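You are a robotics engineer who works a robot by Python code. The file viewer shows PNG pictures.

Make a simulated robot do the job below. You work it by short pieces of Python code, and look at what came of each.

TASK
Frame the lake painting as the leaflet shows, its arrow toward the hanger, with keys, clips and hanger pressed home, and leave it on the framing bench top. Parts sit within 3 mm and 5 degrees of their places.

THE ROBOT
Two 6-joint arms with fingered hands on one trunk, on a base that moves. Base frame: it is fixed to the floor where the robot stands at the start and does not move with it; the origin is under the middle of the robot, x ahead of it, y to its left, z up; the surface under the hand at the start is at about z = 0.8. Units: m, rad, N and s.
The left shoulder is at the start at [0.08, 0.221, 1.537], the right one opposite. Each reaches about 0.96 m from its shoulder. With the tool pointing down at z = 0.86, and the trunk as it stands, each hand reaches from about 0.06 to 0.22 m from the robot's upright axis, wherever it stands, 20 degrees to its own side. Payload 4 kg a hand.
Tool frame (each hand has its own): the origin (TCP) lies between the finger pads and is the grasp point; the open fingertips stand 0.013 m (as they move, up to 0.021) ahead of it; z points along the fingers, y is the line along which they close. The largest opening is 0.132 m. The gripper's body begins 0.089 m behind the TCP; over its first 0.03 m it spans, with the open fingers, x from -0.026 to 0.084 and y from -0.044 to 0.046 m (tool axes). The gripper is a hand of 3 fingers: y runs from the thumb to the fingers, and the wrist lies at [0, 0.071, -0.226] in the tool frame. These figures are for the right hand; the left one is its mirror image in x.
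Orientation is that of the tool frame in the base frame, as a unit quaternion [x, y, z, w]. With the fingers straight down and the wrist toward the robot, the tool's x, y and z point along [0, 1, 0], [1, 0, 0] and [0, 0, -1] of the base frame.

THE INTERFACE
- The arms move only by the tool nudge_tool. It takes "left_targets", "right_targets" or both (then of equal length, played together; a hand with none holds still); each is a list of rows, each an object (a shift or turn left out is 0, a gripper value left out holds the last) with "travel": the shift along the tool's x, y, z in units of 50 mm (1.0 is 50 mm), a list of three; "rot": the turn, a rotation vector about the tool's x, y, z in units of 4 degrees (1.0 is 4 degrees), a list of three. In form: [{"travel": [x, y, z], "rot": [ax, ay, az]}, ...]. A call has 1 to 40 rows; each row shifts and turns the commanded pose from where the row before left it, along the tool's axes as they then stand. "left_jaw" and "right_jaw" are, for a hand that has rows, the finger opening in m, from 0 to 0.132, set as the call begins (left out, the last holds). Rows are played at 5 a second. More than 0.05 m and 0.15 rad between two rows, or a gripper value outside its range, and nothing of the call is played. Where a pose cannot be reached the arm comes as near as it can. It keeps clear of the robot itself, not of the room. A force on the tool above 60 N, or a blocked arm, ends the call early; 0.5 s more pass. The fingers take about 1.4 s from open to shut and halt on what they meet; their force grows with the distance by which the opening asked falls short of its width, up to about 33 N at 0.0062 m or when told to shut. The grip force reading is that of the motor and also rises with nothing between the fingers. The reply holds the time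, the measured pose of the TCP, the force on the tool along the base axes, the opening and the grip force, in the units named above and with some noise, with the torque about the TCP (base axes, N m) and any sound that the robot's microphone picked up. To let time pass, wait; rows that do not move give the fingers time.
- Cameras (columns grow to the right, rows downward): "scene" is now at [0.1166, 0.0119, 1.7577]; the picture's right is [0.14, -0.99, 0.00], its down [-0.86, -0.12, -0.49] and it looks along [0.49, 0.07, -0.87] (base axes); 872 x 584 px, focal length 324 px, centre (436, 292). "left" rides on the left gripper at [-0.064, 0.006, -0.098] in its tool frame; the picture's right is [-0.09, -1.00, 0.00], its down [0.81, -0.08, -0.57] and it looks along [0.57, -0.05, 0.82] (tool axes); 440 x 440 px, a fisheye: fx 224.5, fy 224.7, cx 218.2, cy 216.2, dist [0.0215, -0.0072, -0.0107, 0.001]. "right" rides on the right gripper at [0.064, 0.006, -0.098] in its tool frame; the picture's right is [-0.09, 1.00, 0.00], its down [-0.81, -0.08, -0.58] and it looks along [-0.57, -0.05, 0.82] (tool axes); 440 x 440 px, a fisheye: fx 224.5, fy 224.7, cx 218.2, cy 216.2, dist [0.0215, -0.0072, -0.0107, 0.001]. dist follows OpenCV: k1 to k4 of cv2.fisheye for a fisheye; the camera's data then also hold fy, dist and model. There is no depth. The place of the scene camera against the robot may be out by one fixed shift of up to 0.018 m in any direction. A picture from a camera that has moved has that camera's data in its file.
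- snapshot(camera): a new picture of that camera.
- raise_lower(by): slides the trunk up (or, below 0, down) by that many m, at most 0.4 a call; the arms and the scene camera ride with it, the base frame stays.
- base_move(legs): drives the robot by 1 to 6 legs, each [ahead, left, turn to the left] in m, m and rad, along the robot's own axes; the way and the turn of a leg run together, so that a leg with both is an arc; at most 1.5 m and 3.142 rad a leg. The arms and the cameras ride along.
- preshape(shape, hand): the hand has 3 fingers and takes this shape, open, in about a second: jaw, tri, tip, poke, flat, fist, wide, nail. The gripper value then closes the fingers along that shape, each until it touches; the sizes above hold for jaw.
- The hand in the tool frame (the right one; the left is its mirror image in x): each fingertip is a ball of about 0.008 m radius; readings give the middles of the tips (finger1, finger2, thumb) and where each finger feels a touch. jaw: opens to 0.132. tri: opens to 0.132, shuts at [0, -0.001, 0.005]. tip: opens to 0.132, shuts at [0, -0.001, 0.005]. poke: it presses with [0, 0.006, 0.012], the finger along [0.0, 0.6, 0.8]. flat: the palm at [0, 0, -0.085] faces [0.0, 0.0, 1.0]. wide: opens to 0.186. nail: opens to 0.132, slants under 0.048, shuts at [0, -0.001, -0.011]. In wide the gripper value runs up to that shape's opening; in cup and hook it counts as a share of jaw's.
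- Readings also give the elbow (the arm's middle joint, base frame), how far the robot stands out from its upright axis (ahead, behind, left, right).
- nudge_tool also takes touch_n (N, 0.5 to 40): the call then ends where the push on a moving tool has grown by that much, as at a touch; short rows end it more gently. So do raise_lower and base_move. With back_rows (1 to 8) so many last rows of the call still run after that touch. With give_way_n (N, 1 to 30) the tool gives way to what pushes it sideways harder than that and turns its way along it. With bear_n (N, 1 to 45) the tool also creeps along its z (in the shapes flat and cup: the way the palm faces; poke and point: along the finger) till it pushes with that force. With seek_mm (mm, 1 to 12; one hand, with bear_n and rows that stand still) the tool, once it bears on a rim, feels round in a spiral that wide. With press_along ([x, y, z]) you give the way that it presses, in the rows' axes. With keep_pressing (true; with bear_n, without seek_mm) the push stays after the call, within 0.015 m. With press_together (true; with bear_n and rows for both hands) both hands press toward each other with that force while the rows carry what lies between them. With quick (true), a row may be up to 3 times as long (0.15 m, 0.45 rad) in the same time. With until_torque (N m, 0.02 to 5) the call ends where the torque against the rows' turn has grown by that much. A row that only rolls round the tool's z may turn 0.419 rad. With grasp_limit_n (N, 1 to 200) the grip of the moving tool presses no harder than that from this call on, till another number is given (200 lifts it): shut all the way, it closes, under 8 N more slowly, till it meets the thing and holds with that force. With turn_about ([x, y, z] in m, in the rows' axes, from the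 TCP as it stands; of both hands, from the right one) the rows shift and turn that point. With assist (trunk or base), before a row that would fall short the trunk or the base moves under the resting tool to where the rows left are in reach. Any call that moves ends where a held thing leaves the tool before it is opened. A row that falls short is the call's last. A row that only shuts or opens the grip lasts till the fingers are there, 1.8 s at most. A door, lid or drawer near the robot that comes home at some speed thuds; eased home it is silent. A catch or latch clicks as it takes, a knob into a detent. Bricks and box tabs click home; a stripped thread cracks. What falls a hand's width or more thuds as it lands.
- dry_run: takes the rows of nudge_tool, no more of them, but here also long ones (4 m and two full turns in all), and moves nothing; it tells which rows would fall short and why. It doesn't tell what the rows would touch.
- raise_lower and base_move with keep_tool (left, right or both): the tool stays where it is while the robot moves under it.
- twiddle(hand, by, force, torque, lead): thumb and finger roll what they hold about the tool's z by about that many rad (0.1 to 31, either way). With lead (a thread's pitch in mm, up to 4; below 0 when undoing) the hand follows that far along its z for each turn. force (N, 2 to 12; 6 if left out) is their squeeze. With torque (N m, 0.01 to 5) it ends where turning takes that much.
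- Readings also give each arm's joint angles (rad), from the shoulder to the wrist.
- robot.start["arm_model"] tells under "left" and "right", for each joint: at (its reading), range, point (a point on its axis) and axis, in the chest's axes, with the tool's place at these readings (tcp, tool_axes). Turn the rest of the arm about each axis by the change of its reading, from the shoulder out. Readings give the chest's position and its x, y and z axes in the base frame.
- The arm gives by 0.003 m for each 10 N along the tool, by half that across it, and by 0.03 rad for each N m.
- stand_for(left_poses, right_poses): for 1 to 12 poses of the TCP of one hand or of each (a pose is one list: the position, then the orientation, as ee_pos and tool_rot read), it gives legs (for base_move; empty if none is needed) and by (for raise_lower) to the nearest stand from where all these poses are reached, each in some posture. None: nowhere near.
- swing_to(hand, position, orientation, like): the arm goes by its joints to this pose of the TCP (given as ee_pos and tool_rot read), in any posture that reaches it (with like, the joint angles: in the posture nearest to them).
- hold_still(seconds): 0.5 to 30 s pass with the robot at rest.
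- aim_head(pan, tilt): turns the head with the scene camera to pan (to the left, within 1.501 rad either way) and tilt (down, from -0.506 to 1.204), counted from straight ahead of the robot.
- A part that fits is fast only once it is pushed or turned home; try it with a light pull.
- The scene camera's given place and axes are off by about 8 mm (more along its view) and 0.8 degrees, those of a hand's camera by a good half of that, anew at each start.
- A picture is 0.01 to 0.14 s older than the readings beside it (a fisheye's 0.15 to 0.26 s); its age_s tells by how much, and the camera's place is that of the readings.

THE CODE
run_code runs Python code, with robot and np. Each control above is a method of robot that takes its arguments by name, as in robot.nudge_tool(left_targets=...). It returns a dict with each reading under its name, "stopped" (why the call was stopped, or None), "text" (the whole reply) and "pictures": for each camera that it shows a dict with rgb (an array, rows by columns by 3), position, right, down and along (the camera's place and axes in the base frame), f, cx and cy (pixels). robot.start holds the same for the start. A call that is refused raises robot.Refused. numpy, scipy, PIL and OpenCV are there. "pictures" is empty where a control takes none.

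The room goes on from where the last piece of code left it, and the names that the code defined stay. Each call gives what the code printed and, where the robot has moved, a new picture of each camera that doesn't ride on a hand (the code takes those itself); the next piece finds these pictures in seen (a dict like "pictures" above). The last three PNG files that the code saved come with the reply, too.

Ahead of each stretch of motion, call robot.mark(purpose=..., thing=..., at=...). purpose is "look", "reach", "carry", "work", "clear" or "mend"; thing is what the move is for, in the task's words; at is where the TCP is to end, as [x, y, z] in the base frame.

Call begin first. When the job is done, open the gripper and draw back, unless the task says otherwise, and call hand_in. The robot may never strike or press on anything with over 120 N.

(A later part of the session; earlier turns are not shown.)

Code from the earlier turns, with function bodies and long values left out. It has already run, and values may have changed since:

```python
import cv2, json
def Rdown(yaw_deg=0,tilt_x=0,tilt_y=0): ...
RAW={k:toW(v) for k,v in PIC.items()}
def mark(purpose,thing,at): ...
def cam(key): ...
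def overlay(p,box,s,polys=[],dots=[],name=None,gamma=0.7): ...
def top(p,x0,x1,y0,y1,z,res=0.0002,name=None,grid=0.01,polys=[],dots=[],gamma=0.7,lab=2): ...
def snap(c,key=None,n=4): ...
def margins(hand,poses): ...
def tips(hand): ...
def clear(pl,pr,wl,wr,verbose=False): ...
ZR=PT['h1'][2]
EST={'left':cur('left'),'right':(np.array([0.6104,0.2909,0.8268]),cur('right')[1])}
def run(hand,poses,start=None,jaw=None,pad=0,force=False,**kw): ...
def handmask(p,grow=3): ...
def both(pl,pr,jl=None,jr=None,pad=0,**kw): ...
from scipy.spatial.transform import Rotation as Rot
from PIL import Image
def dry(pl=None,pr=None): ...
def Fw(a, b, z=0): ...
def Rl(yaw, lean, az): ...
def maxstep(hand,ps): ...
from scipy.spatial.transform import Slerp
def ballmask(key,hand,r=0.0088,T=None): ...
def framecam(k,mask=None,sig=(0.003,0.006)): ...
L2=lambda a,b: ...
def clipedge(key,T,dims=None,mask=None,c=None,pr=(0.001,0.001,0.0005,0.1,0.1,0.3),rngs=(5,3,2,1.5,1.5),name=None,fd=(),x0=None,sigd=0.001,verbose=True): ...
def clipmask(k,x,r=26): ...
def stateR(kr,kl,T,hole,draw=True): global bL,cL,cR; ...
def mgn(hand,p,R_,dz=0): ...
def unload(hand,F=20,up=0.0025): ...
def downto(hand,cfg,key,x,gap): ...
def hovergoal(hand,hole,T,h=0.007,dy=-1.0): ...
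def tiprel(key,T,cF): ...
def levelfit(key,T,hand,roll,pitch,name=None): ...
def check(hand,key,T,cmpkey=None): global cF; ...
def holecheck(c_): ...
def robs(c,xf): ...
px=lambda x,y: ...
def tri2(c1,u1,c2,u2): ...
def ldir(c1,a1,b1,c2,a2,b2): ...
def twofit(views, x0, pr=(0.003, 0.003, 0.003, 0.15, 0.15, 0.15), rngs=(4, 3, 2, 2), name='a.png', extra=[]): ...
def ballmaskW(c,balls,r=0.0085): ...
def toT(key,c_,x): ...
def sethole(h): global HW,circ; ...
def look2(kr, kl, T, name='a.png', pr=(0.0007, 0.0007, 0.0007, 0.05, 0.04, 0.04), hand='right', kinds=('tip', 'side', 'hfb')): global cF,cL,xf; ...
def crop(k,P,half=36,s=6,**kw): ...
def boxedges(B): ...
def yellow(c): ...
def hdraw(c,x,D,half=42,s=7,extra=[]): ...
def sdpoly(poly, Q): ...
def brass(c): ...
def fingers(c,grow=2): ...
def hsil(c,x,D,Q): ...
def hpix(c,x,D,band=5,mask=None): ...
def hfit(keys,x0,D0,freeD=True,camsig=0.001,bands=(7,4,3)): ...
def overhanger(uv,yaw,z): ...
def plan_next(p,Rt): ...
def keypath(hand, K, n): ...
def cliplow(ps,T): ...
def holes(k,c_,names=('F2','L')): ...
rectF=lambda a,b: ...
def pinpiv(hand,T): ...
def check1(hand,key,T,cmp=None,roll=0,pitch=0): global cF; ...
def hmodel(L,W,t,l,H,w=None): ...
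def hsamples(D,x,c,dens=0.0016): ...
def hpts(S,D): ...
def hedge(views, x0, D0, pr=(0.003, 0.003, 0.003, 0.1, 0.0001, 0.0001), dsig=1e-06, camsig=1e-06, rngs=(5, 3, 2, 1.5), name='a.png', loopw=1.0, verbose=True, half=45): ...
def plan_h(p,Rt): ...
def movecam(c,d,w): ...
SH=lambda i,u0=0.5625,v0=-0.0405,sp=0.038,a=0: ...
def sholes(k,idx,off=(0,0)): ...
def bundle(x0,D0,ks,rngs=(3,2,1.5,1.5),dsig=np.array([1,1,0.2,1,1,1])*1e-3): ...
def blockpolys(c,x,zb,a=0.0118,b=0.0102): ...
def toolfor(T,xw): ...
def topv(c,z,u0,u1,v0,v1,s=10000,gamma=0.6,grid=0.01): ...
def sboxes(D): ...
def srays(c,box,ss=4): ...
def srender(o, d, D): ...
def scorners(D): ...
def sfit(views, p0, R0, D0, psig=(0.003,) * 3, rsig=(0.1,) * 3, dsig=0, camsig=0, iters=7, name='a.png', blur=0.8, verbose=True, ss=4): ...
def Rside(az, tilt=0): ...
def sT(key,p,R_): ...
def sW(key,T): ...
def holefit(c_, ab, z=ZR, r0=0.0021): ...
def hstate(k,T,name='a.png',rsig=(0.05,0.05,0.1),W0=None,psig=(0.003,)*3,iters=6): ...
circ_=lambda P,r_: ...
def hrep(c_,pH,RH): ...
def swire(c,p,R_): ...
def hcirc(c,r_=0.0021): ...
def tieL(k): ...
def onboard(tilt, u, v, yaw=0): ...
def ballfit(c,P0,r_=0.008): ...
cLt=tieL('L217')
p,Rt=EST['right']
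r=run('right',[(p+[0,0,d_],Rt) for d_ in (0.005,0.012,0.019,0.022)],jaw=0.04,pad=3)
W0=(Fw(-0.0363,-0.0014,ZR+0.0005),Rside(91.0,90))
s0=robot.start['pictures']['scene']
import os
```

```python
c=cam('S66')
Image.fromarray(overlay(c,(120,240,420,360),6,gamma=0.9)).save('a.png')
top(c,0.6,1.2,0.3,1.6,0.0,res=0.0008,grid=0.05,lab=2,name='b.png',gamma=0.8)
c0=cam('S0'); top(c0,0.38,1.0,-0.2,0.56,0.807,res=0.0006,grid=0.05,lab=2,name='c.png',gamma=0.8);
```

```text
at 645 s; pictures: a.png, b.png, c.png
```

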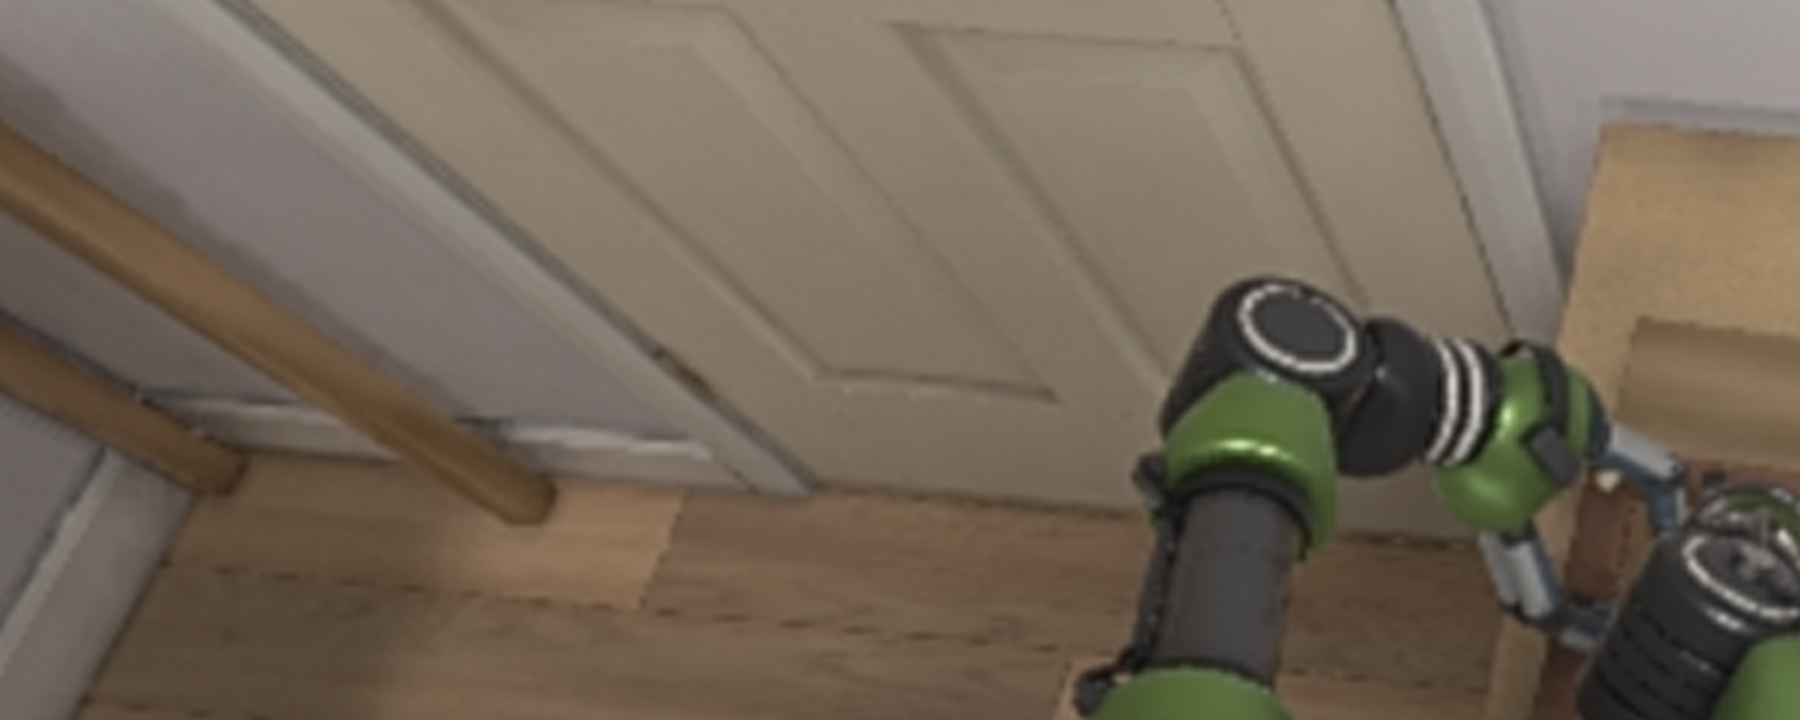

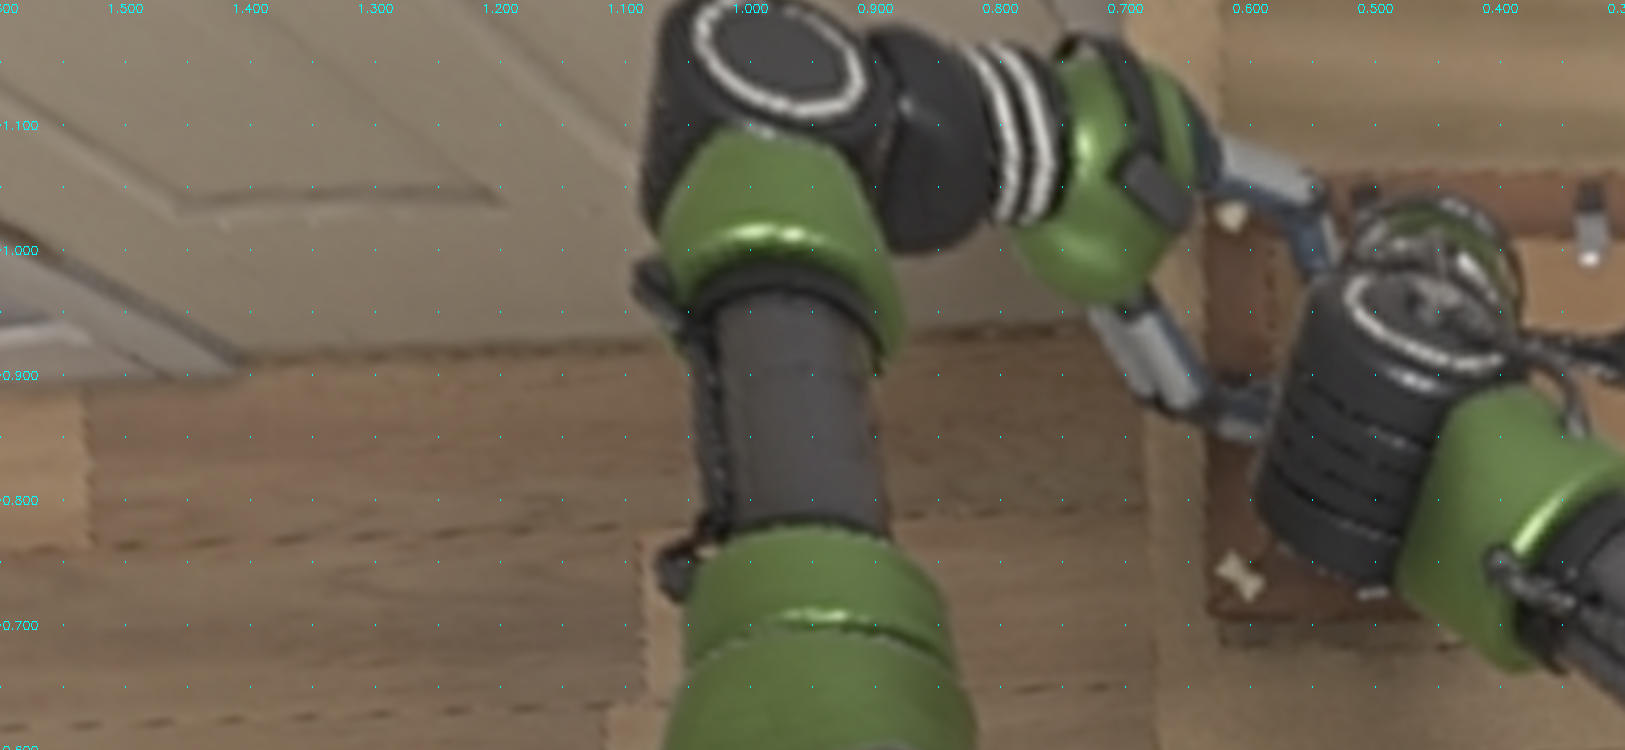

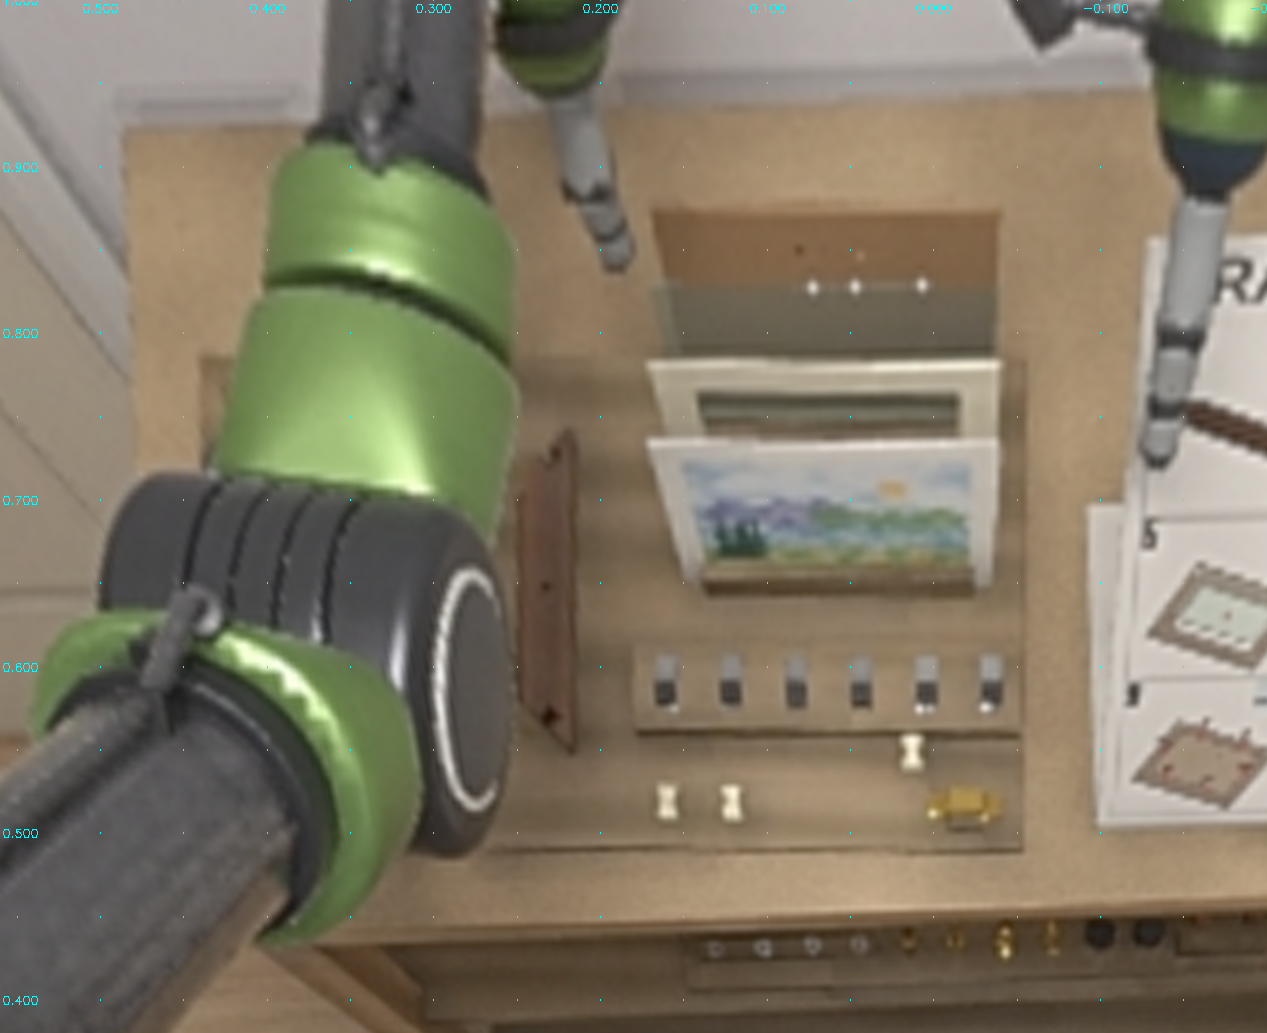

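```python
c_=framecam('R181',handmask(cam('R181'))|ballmask('R181','right',r=0.022))
top(c_,0.47,0.69,0.18,0.45,ZR,res=0.00025,grid=0,name='a.png',gamma=0.7)
cLf2=framecam('L218',handmask(cam('L218')))
Image.fromarray(np.hstack([overlay(cam('L218'),(325,30,415,120),7,gamma=0.7),overlay(cam('L218'),(55,125,125,195),9,gamma=0.7),overlay(cam('R181'),(240,0,310,70),9,gamma=0.7)])).save('b.png')
n=12; S=np.linspace(0,1,n+1)[1:]
def backpath(hand,end,R1):
    p,Rt=EST[hand]; end=np.array(end); sl=Slerp([0,1],Rot.from_matrix([Rt,R1])); e=lambda s:s*s*(3-2*s)
    return [(np.r_[p[:2]+(end[:2]-p[:2])*e(s)**1.3,p[2]+(end[2]-p[2])*np.sin(s*np.pi/2)],sl(e(s)).as_matrix()) for s in S]
for endR,RR,endL,RL in [((0.47,0.13,0.98),Rl(150,8,30),(0.52,0.48,0.98),Rdown(150,0,25)),((0.48,0.15,0.97),Rl(155,5,30),(0.54,0.47,0.97),Rdown(150,0,30))]:
    pr=backpath('right',endR,RR); pl=backpath('left',endL,RL)
    print(margins('right',pr),margins('left',pl),maxstep('right',pr),maxstep('left',pl)); clear(pl,pr,0.08,0.08); print(dry(pl,pr))
```

```text
(0.456, 0.1) (0.366, 0.09) (0.067, np.float64(0.028)) (0.021, np.float64(0.019))
clear: arms 0.041 sheetsL 0.207 sheetsR 0.075 leaflet 0.197 lowL 0.853 lowR 0.870
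every row is in reach
(0.45, 0.09) (0.359, 0.08) (0.055, np.float64(0.025)) (0.01, np.float64(0.017))
clear: arms 0.040 sheetsL 0.207 sheetsR 0.071 leaflet 0.216 lowL 0.852 lowR 0.869
every row is in reach
at 645 s; pictures: scene, a.png, b.png
```

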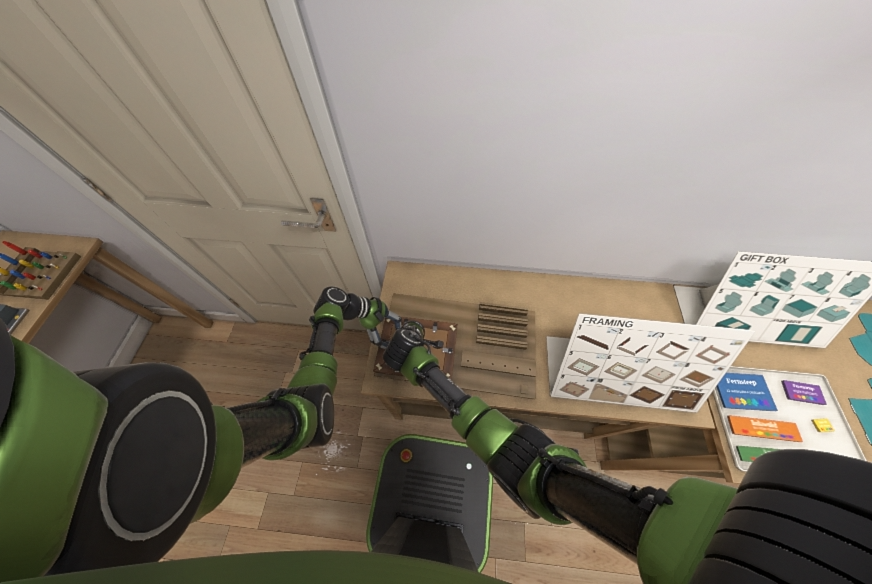

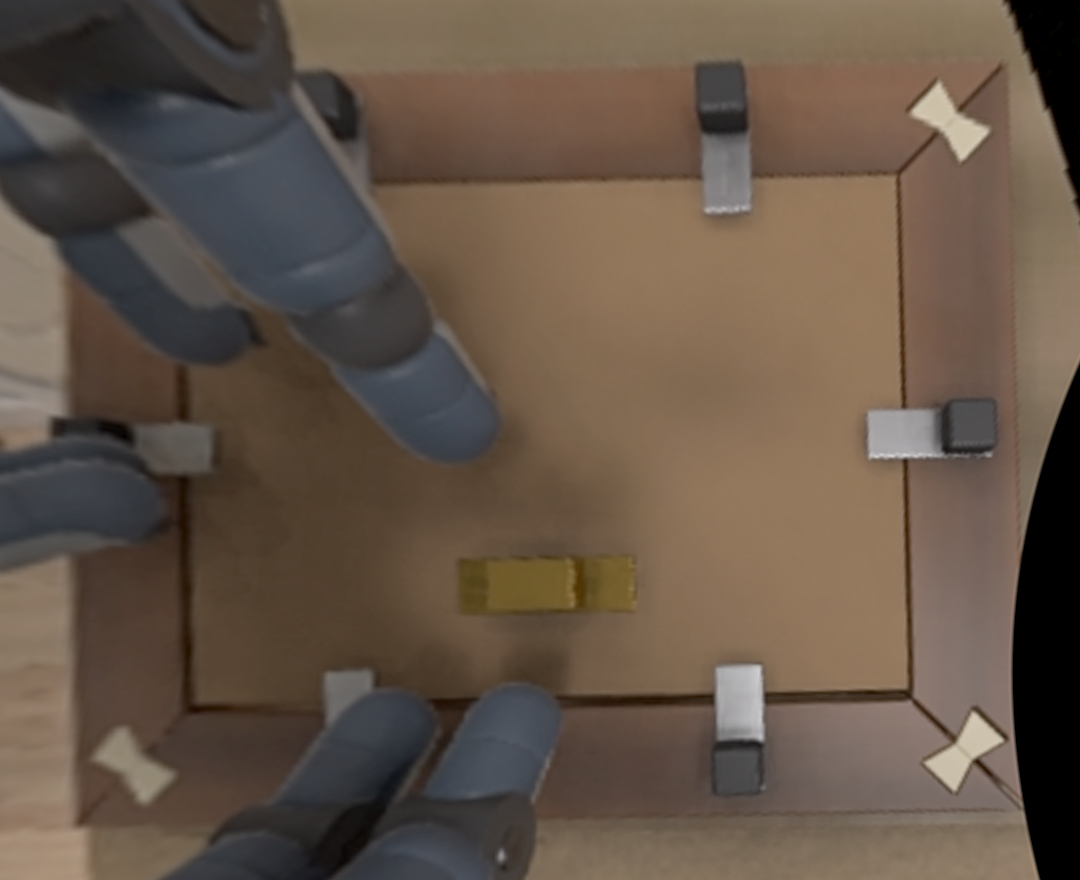

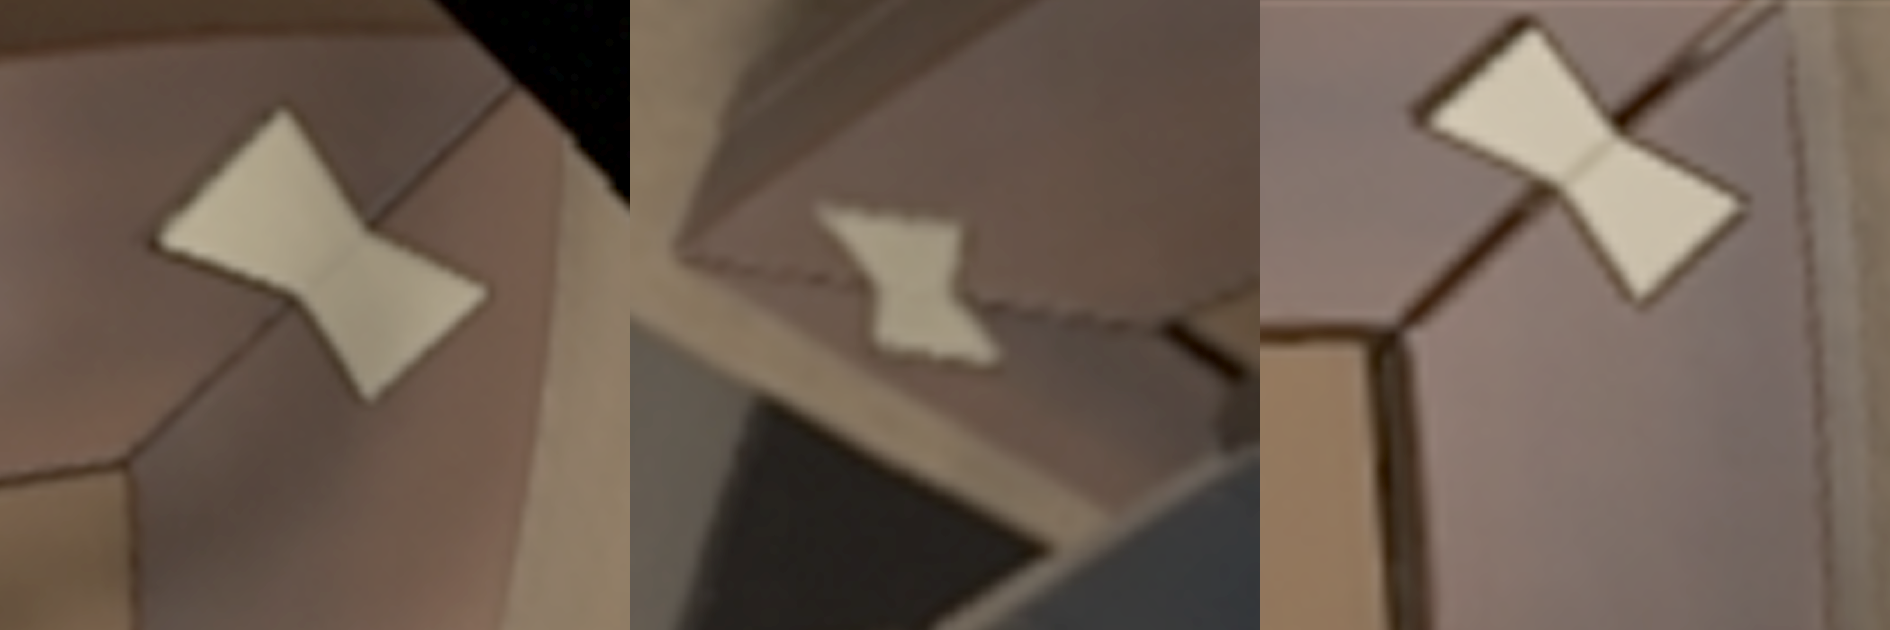

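```python
pr=backpath('right',(0.48,0.15,0.97),Rl(155,5,30)); pl=backpath('left',(0.54,0.47,0.97),Rdown(150,0,30))
mark('clear','framed lake painting',pr[-1][0])
r=both(pl,pr,0.09,0.09,pad=2)
cR=snap('right','R182',6); cL=snap('left','L219',6); cS=snap('scene','S67',6)
Image.fromarray(np.hstack([cv2.resize(cR['rgb'],(880,880),interpolation=cv2.INTER_CUBIC),cv2.resize(cL['rgb'],(880,880),interpolation=cv2.INTER_CUBIC)])).save('a.png')
Image.fromarray(overlay(cS,(355,295,555,410),9,gamma=0.9)).save('b.png')
I=[]
for k in ('R160','R171','R177','R181'):
    try:
        cc=cam(k); P_=Fw(-0.080,-0.105,ZR); I.append(top(cc,P_[0]-0.022,P_[0]+0.025,P_[1]-0.025,P_[1]+0.022,ZR,res=0.0001,grid=0,gamma=0.7)[:465,:465])
    except Exception as e: print(k,e)
Image.fromarray(np.hstack(I)).save('c.png')
```

```text
t 647.8 stopped None
left pos [0.5399 0.47   0.9689] yaw 149.87 z [-0.2493 -0.4339 -0.8658] F [ 0.2  0.2 -0.4] T [ 0.03 -0.03 -0.07] w 0.0896 g 0.0 q [ 0.52 -0.04  1.62  0.85 -1.58  2.3 ]
   fused [0.541  0.4706 0.9698] err mm [ 1.   0.6 -0.2] deg [-0.05 -0.07 -0.12]
right pos [0.4809 0.1489 0.9681] yaw 155.13 z [ 0.0498  0.0623 -0.9968] F [-0.4 -0.3 -0.5] T [ 0.01 -0.03 -0.03] w 0.0904 g 0.1 q [-0.78 -0.32  1.95 -0.66 -1.33 -1.84]
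   fused [0.4804 0.1485 0.968 ] err mm [ 0.4 -1.5 -2. ] deg [ 0.12 -0.31  0.04]
at 648 s; pictures: scene, a.png, b.png, c.png
```

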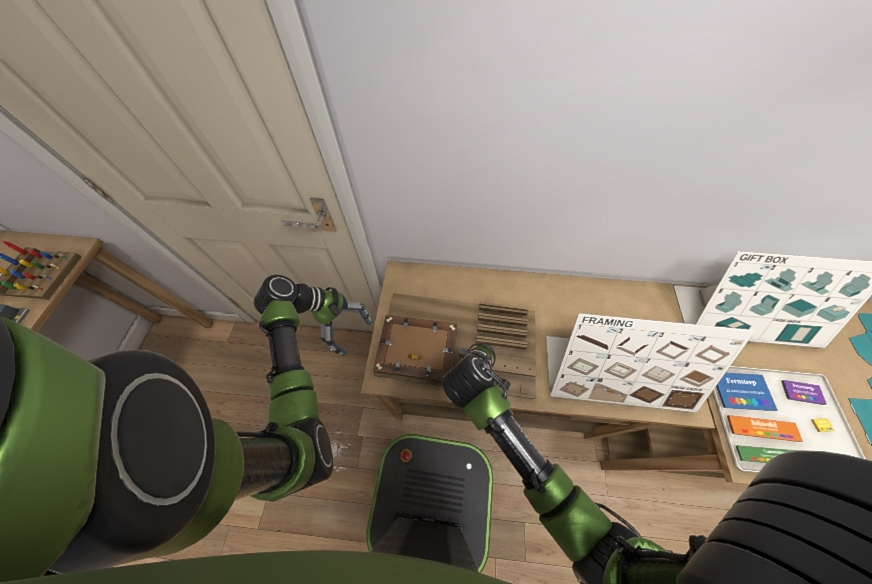

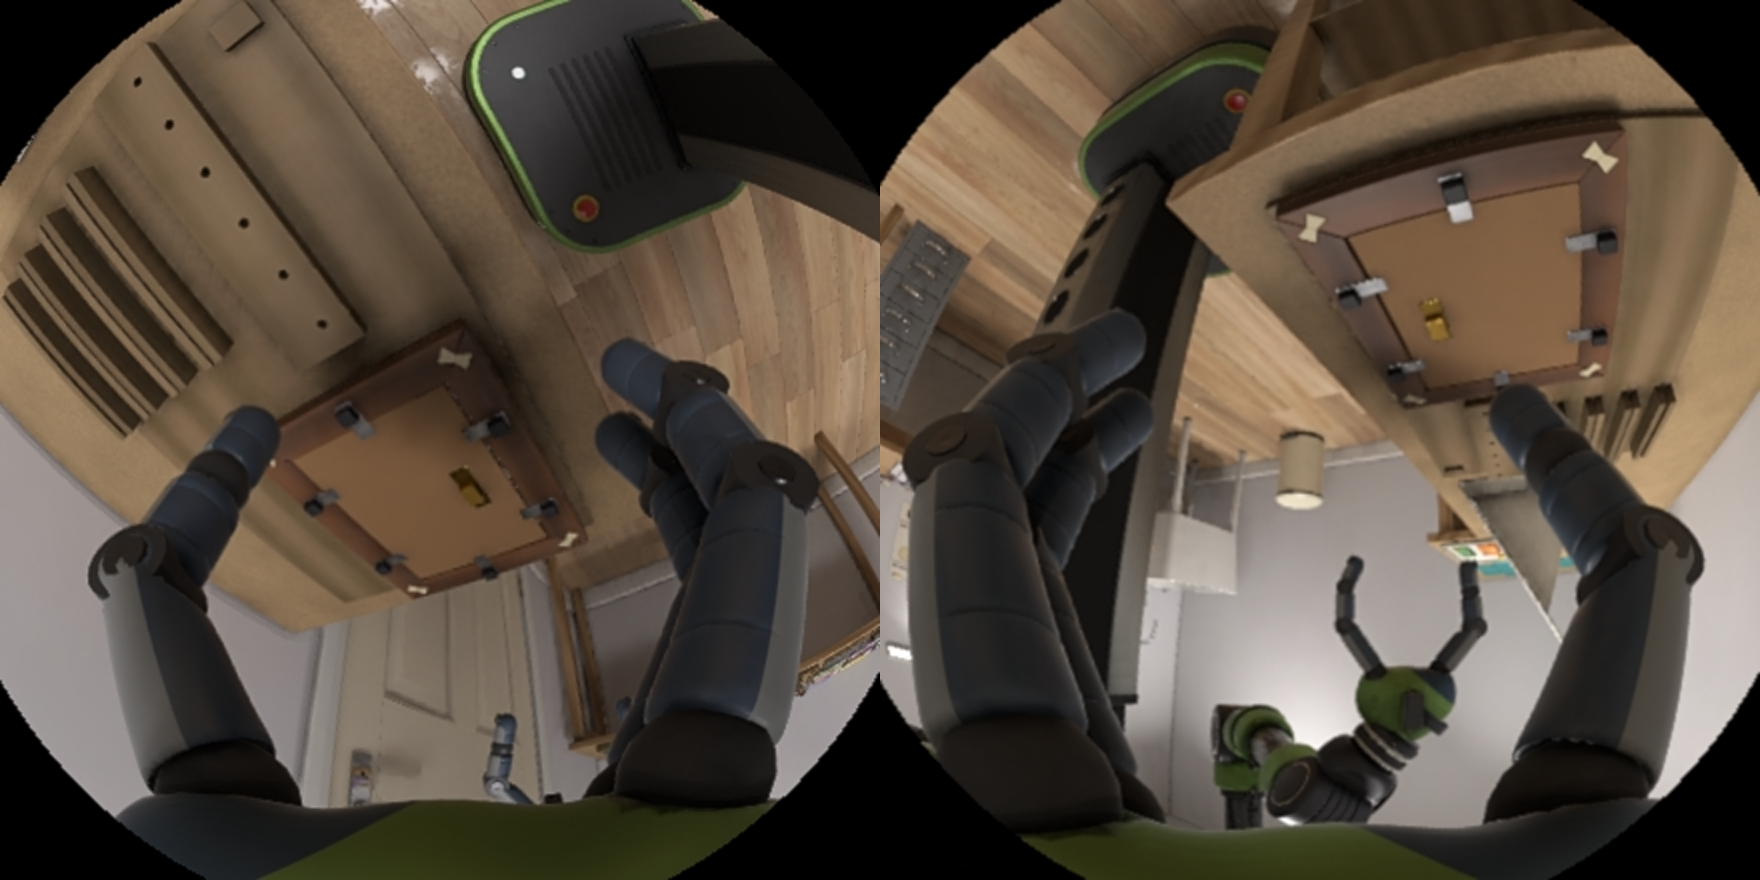

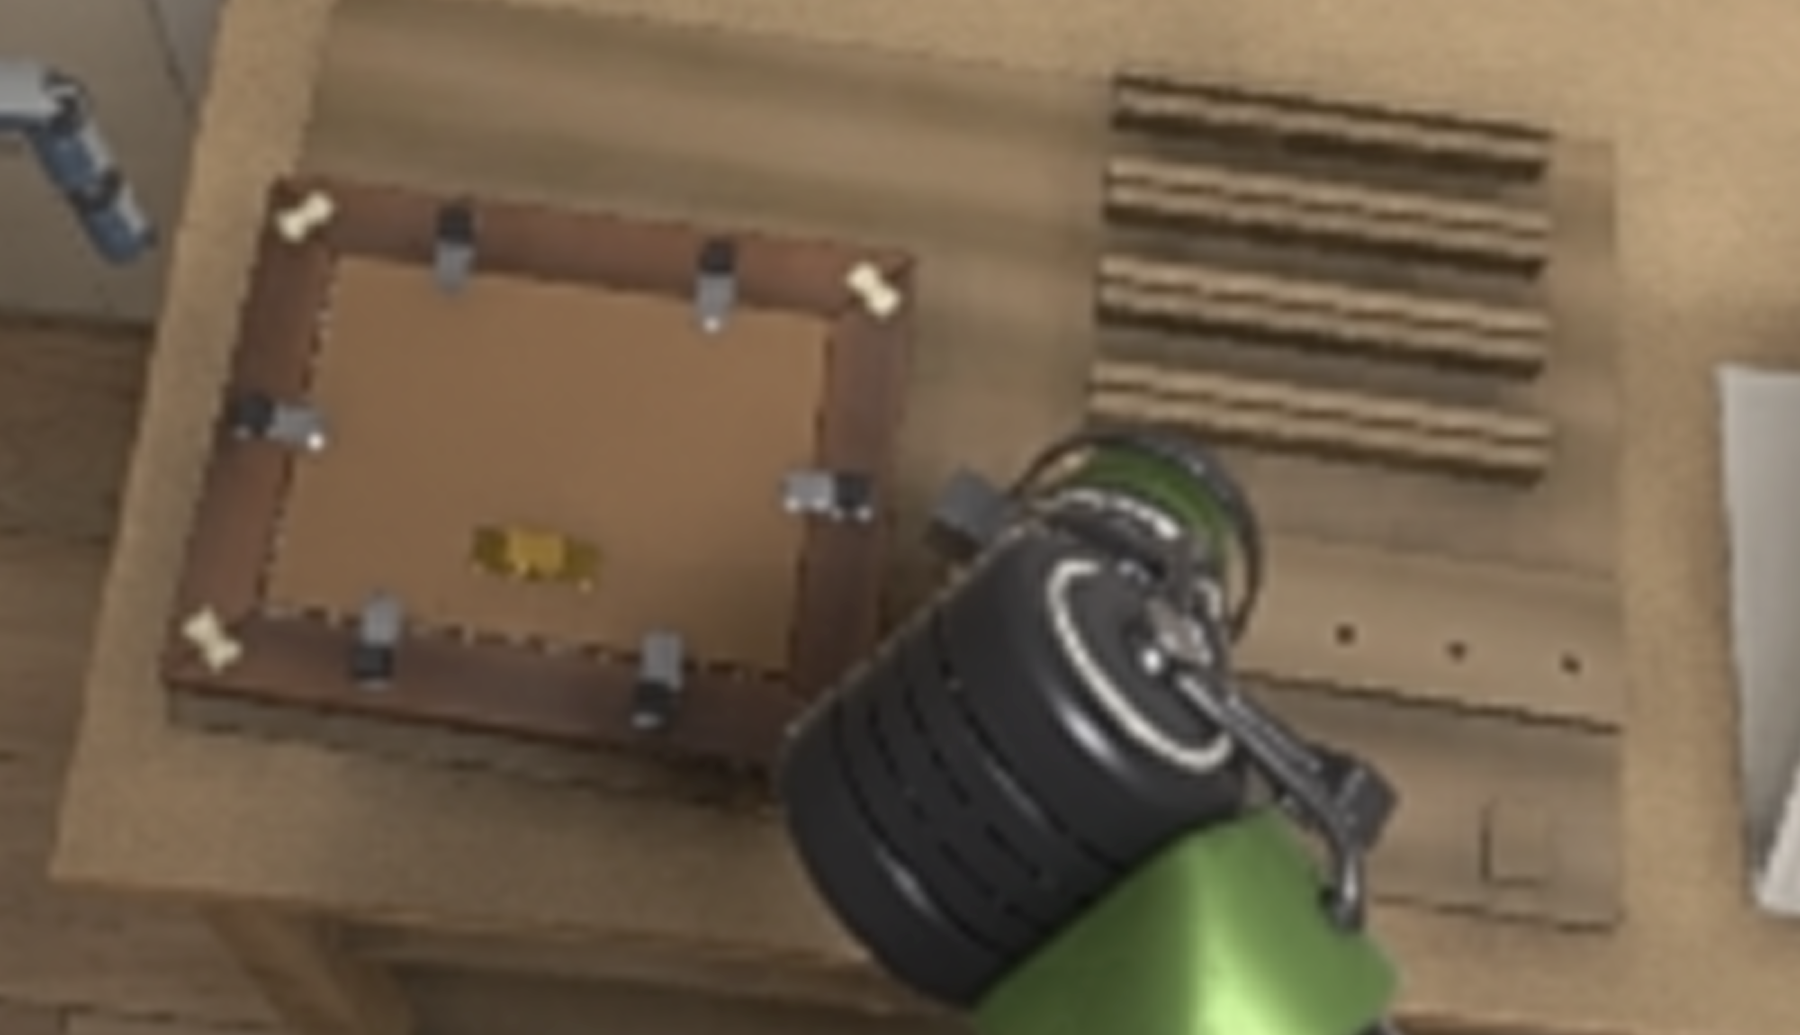

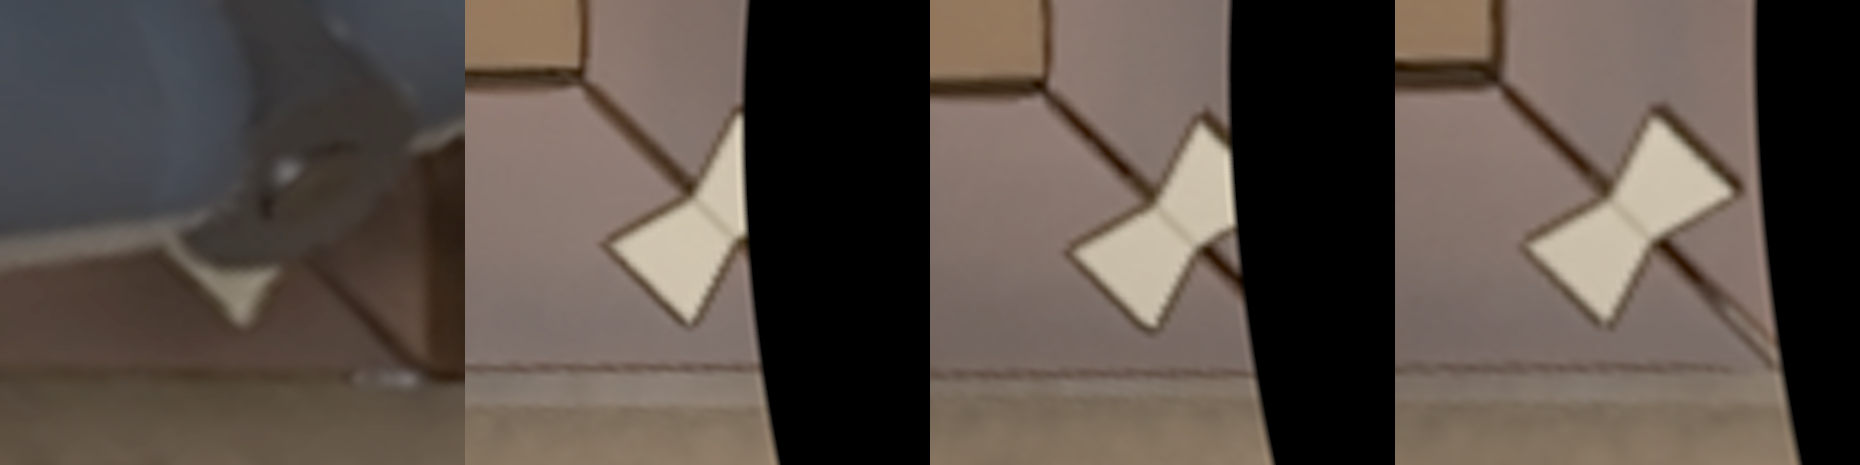

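```python
ks=['S%d'%i for i in range(50,64)]+['S67']; I=[]
for k in ks:
    t=np.ascontiguousarray(top(cam(k),0.45,0.72,0.17,0.46,0.82,res=0.00076,grid=0,gamma=0.9)[:355,:380]); cv2.putText(t,k,(4,16),0,0.6,(255,255,0),2); I.append(t)
Image.fromarray(np.vstack([np.hstack(I[i:i+5]) for i in (0,5,10)])).save('a.png')
```

```text
at 648 s; pictures: a.png
```

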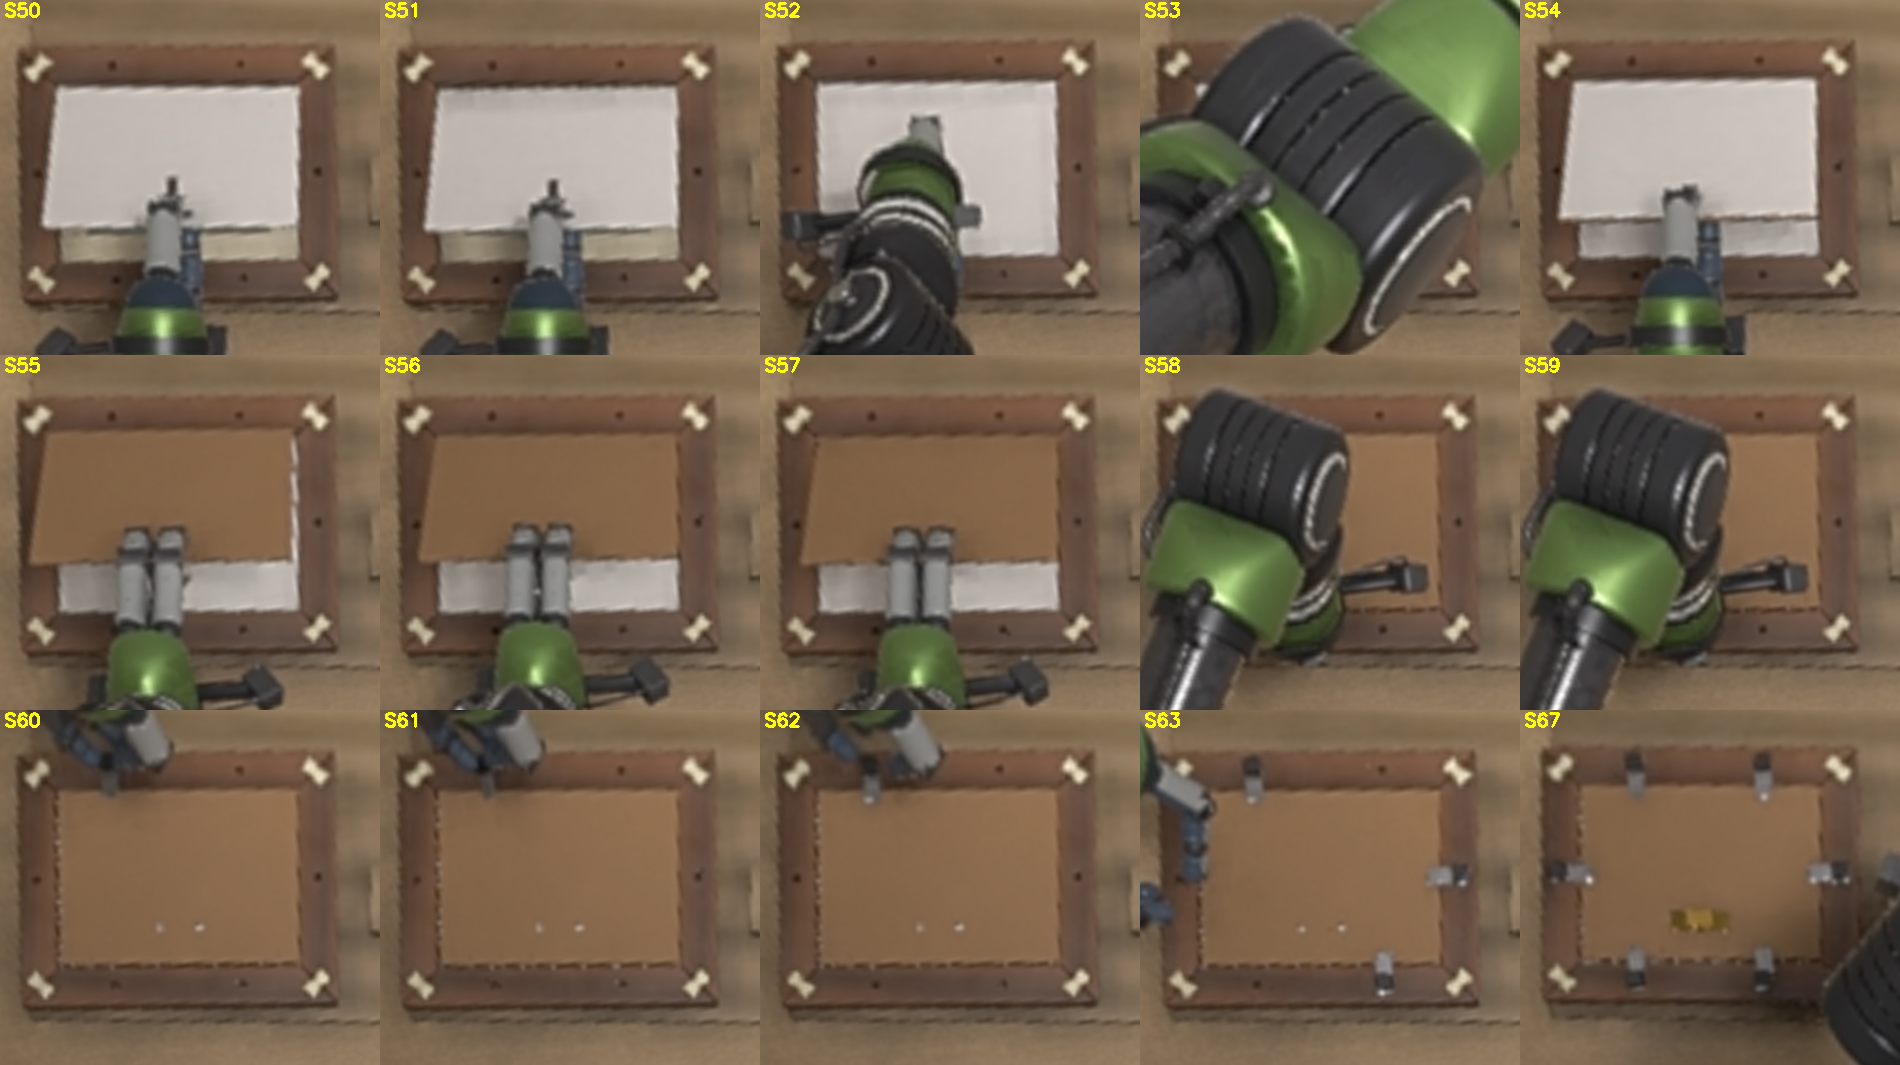

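Request:
hand_in()

```text
Handed in.
```

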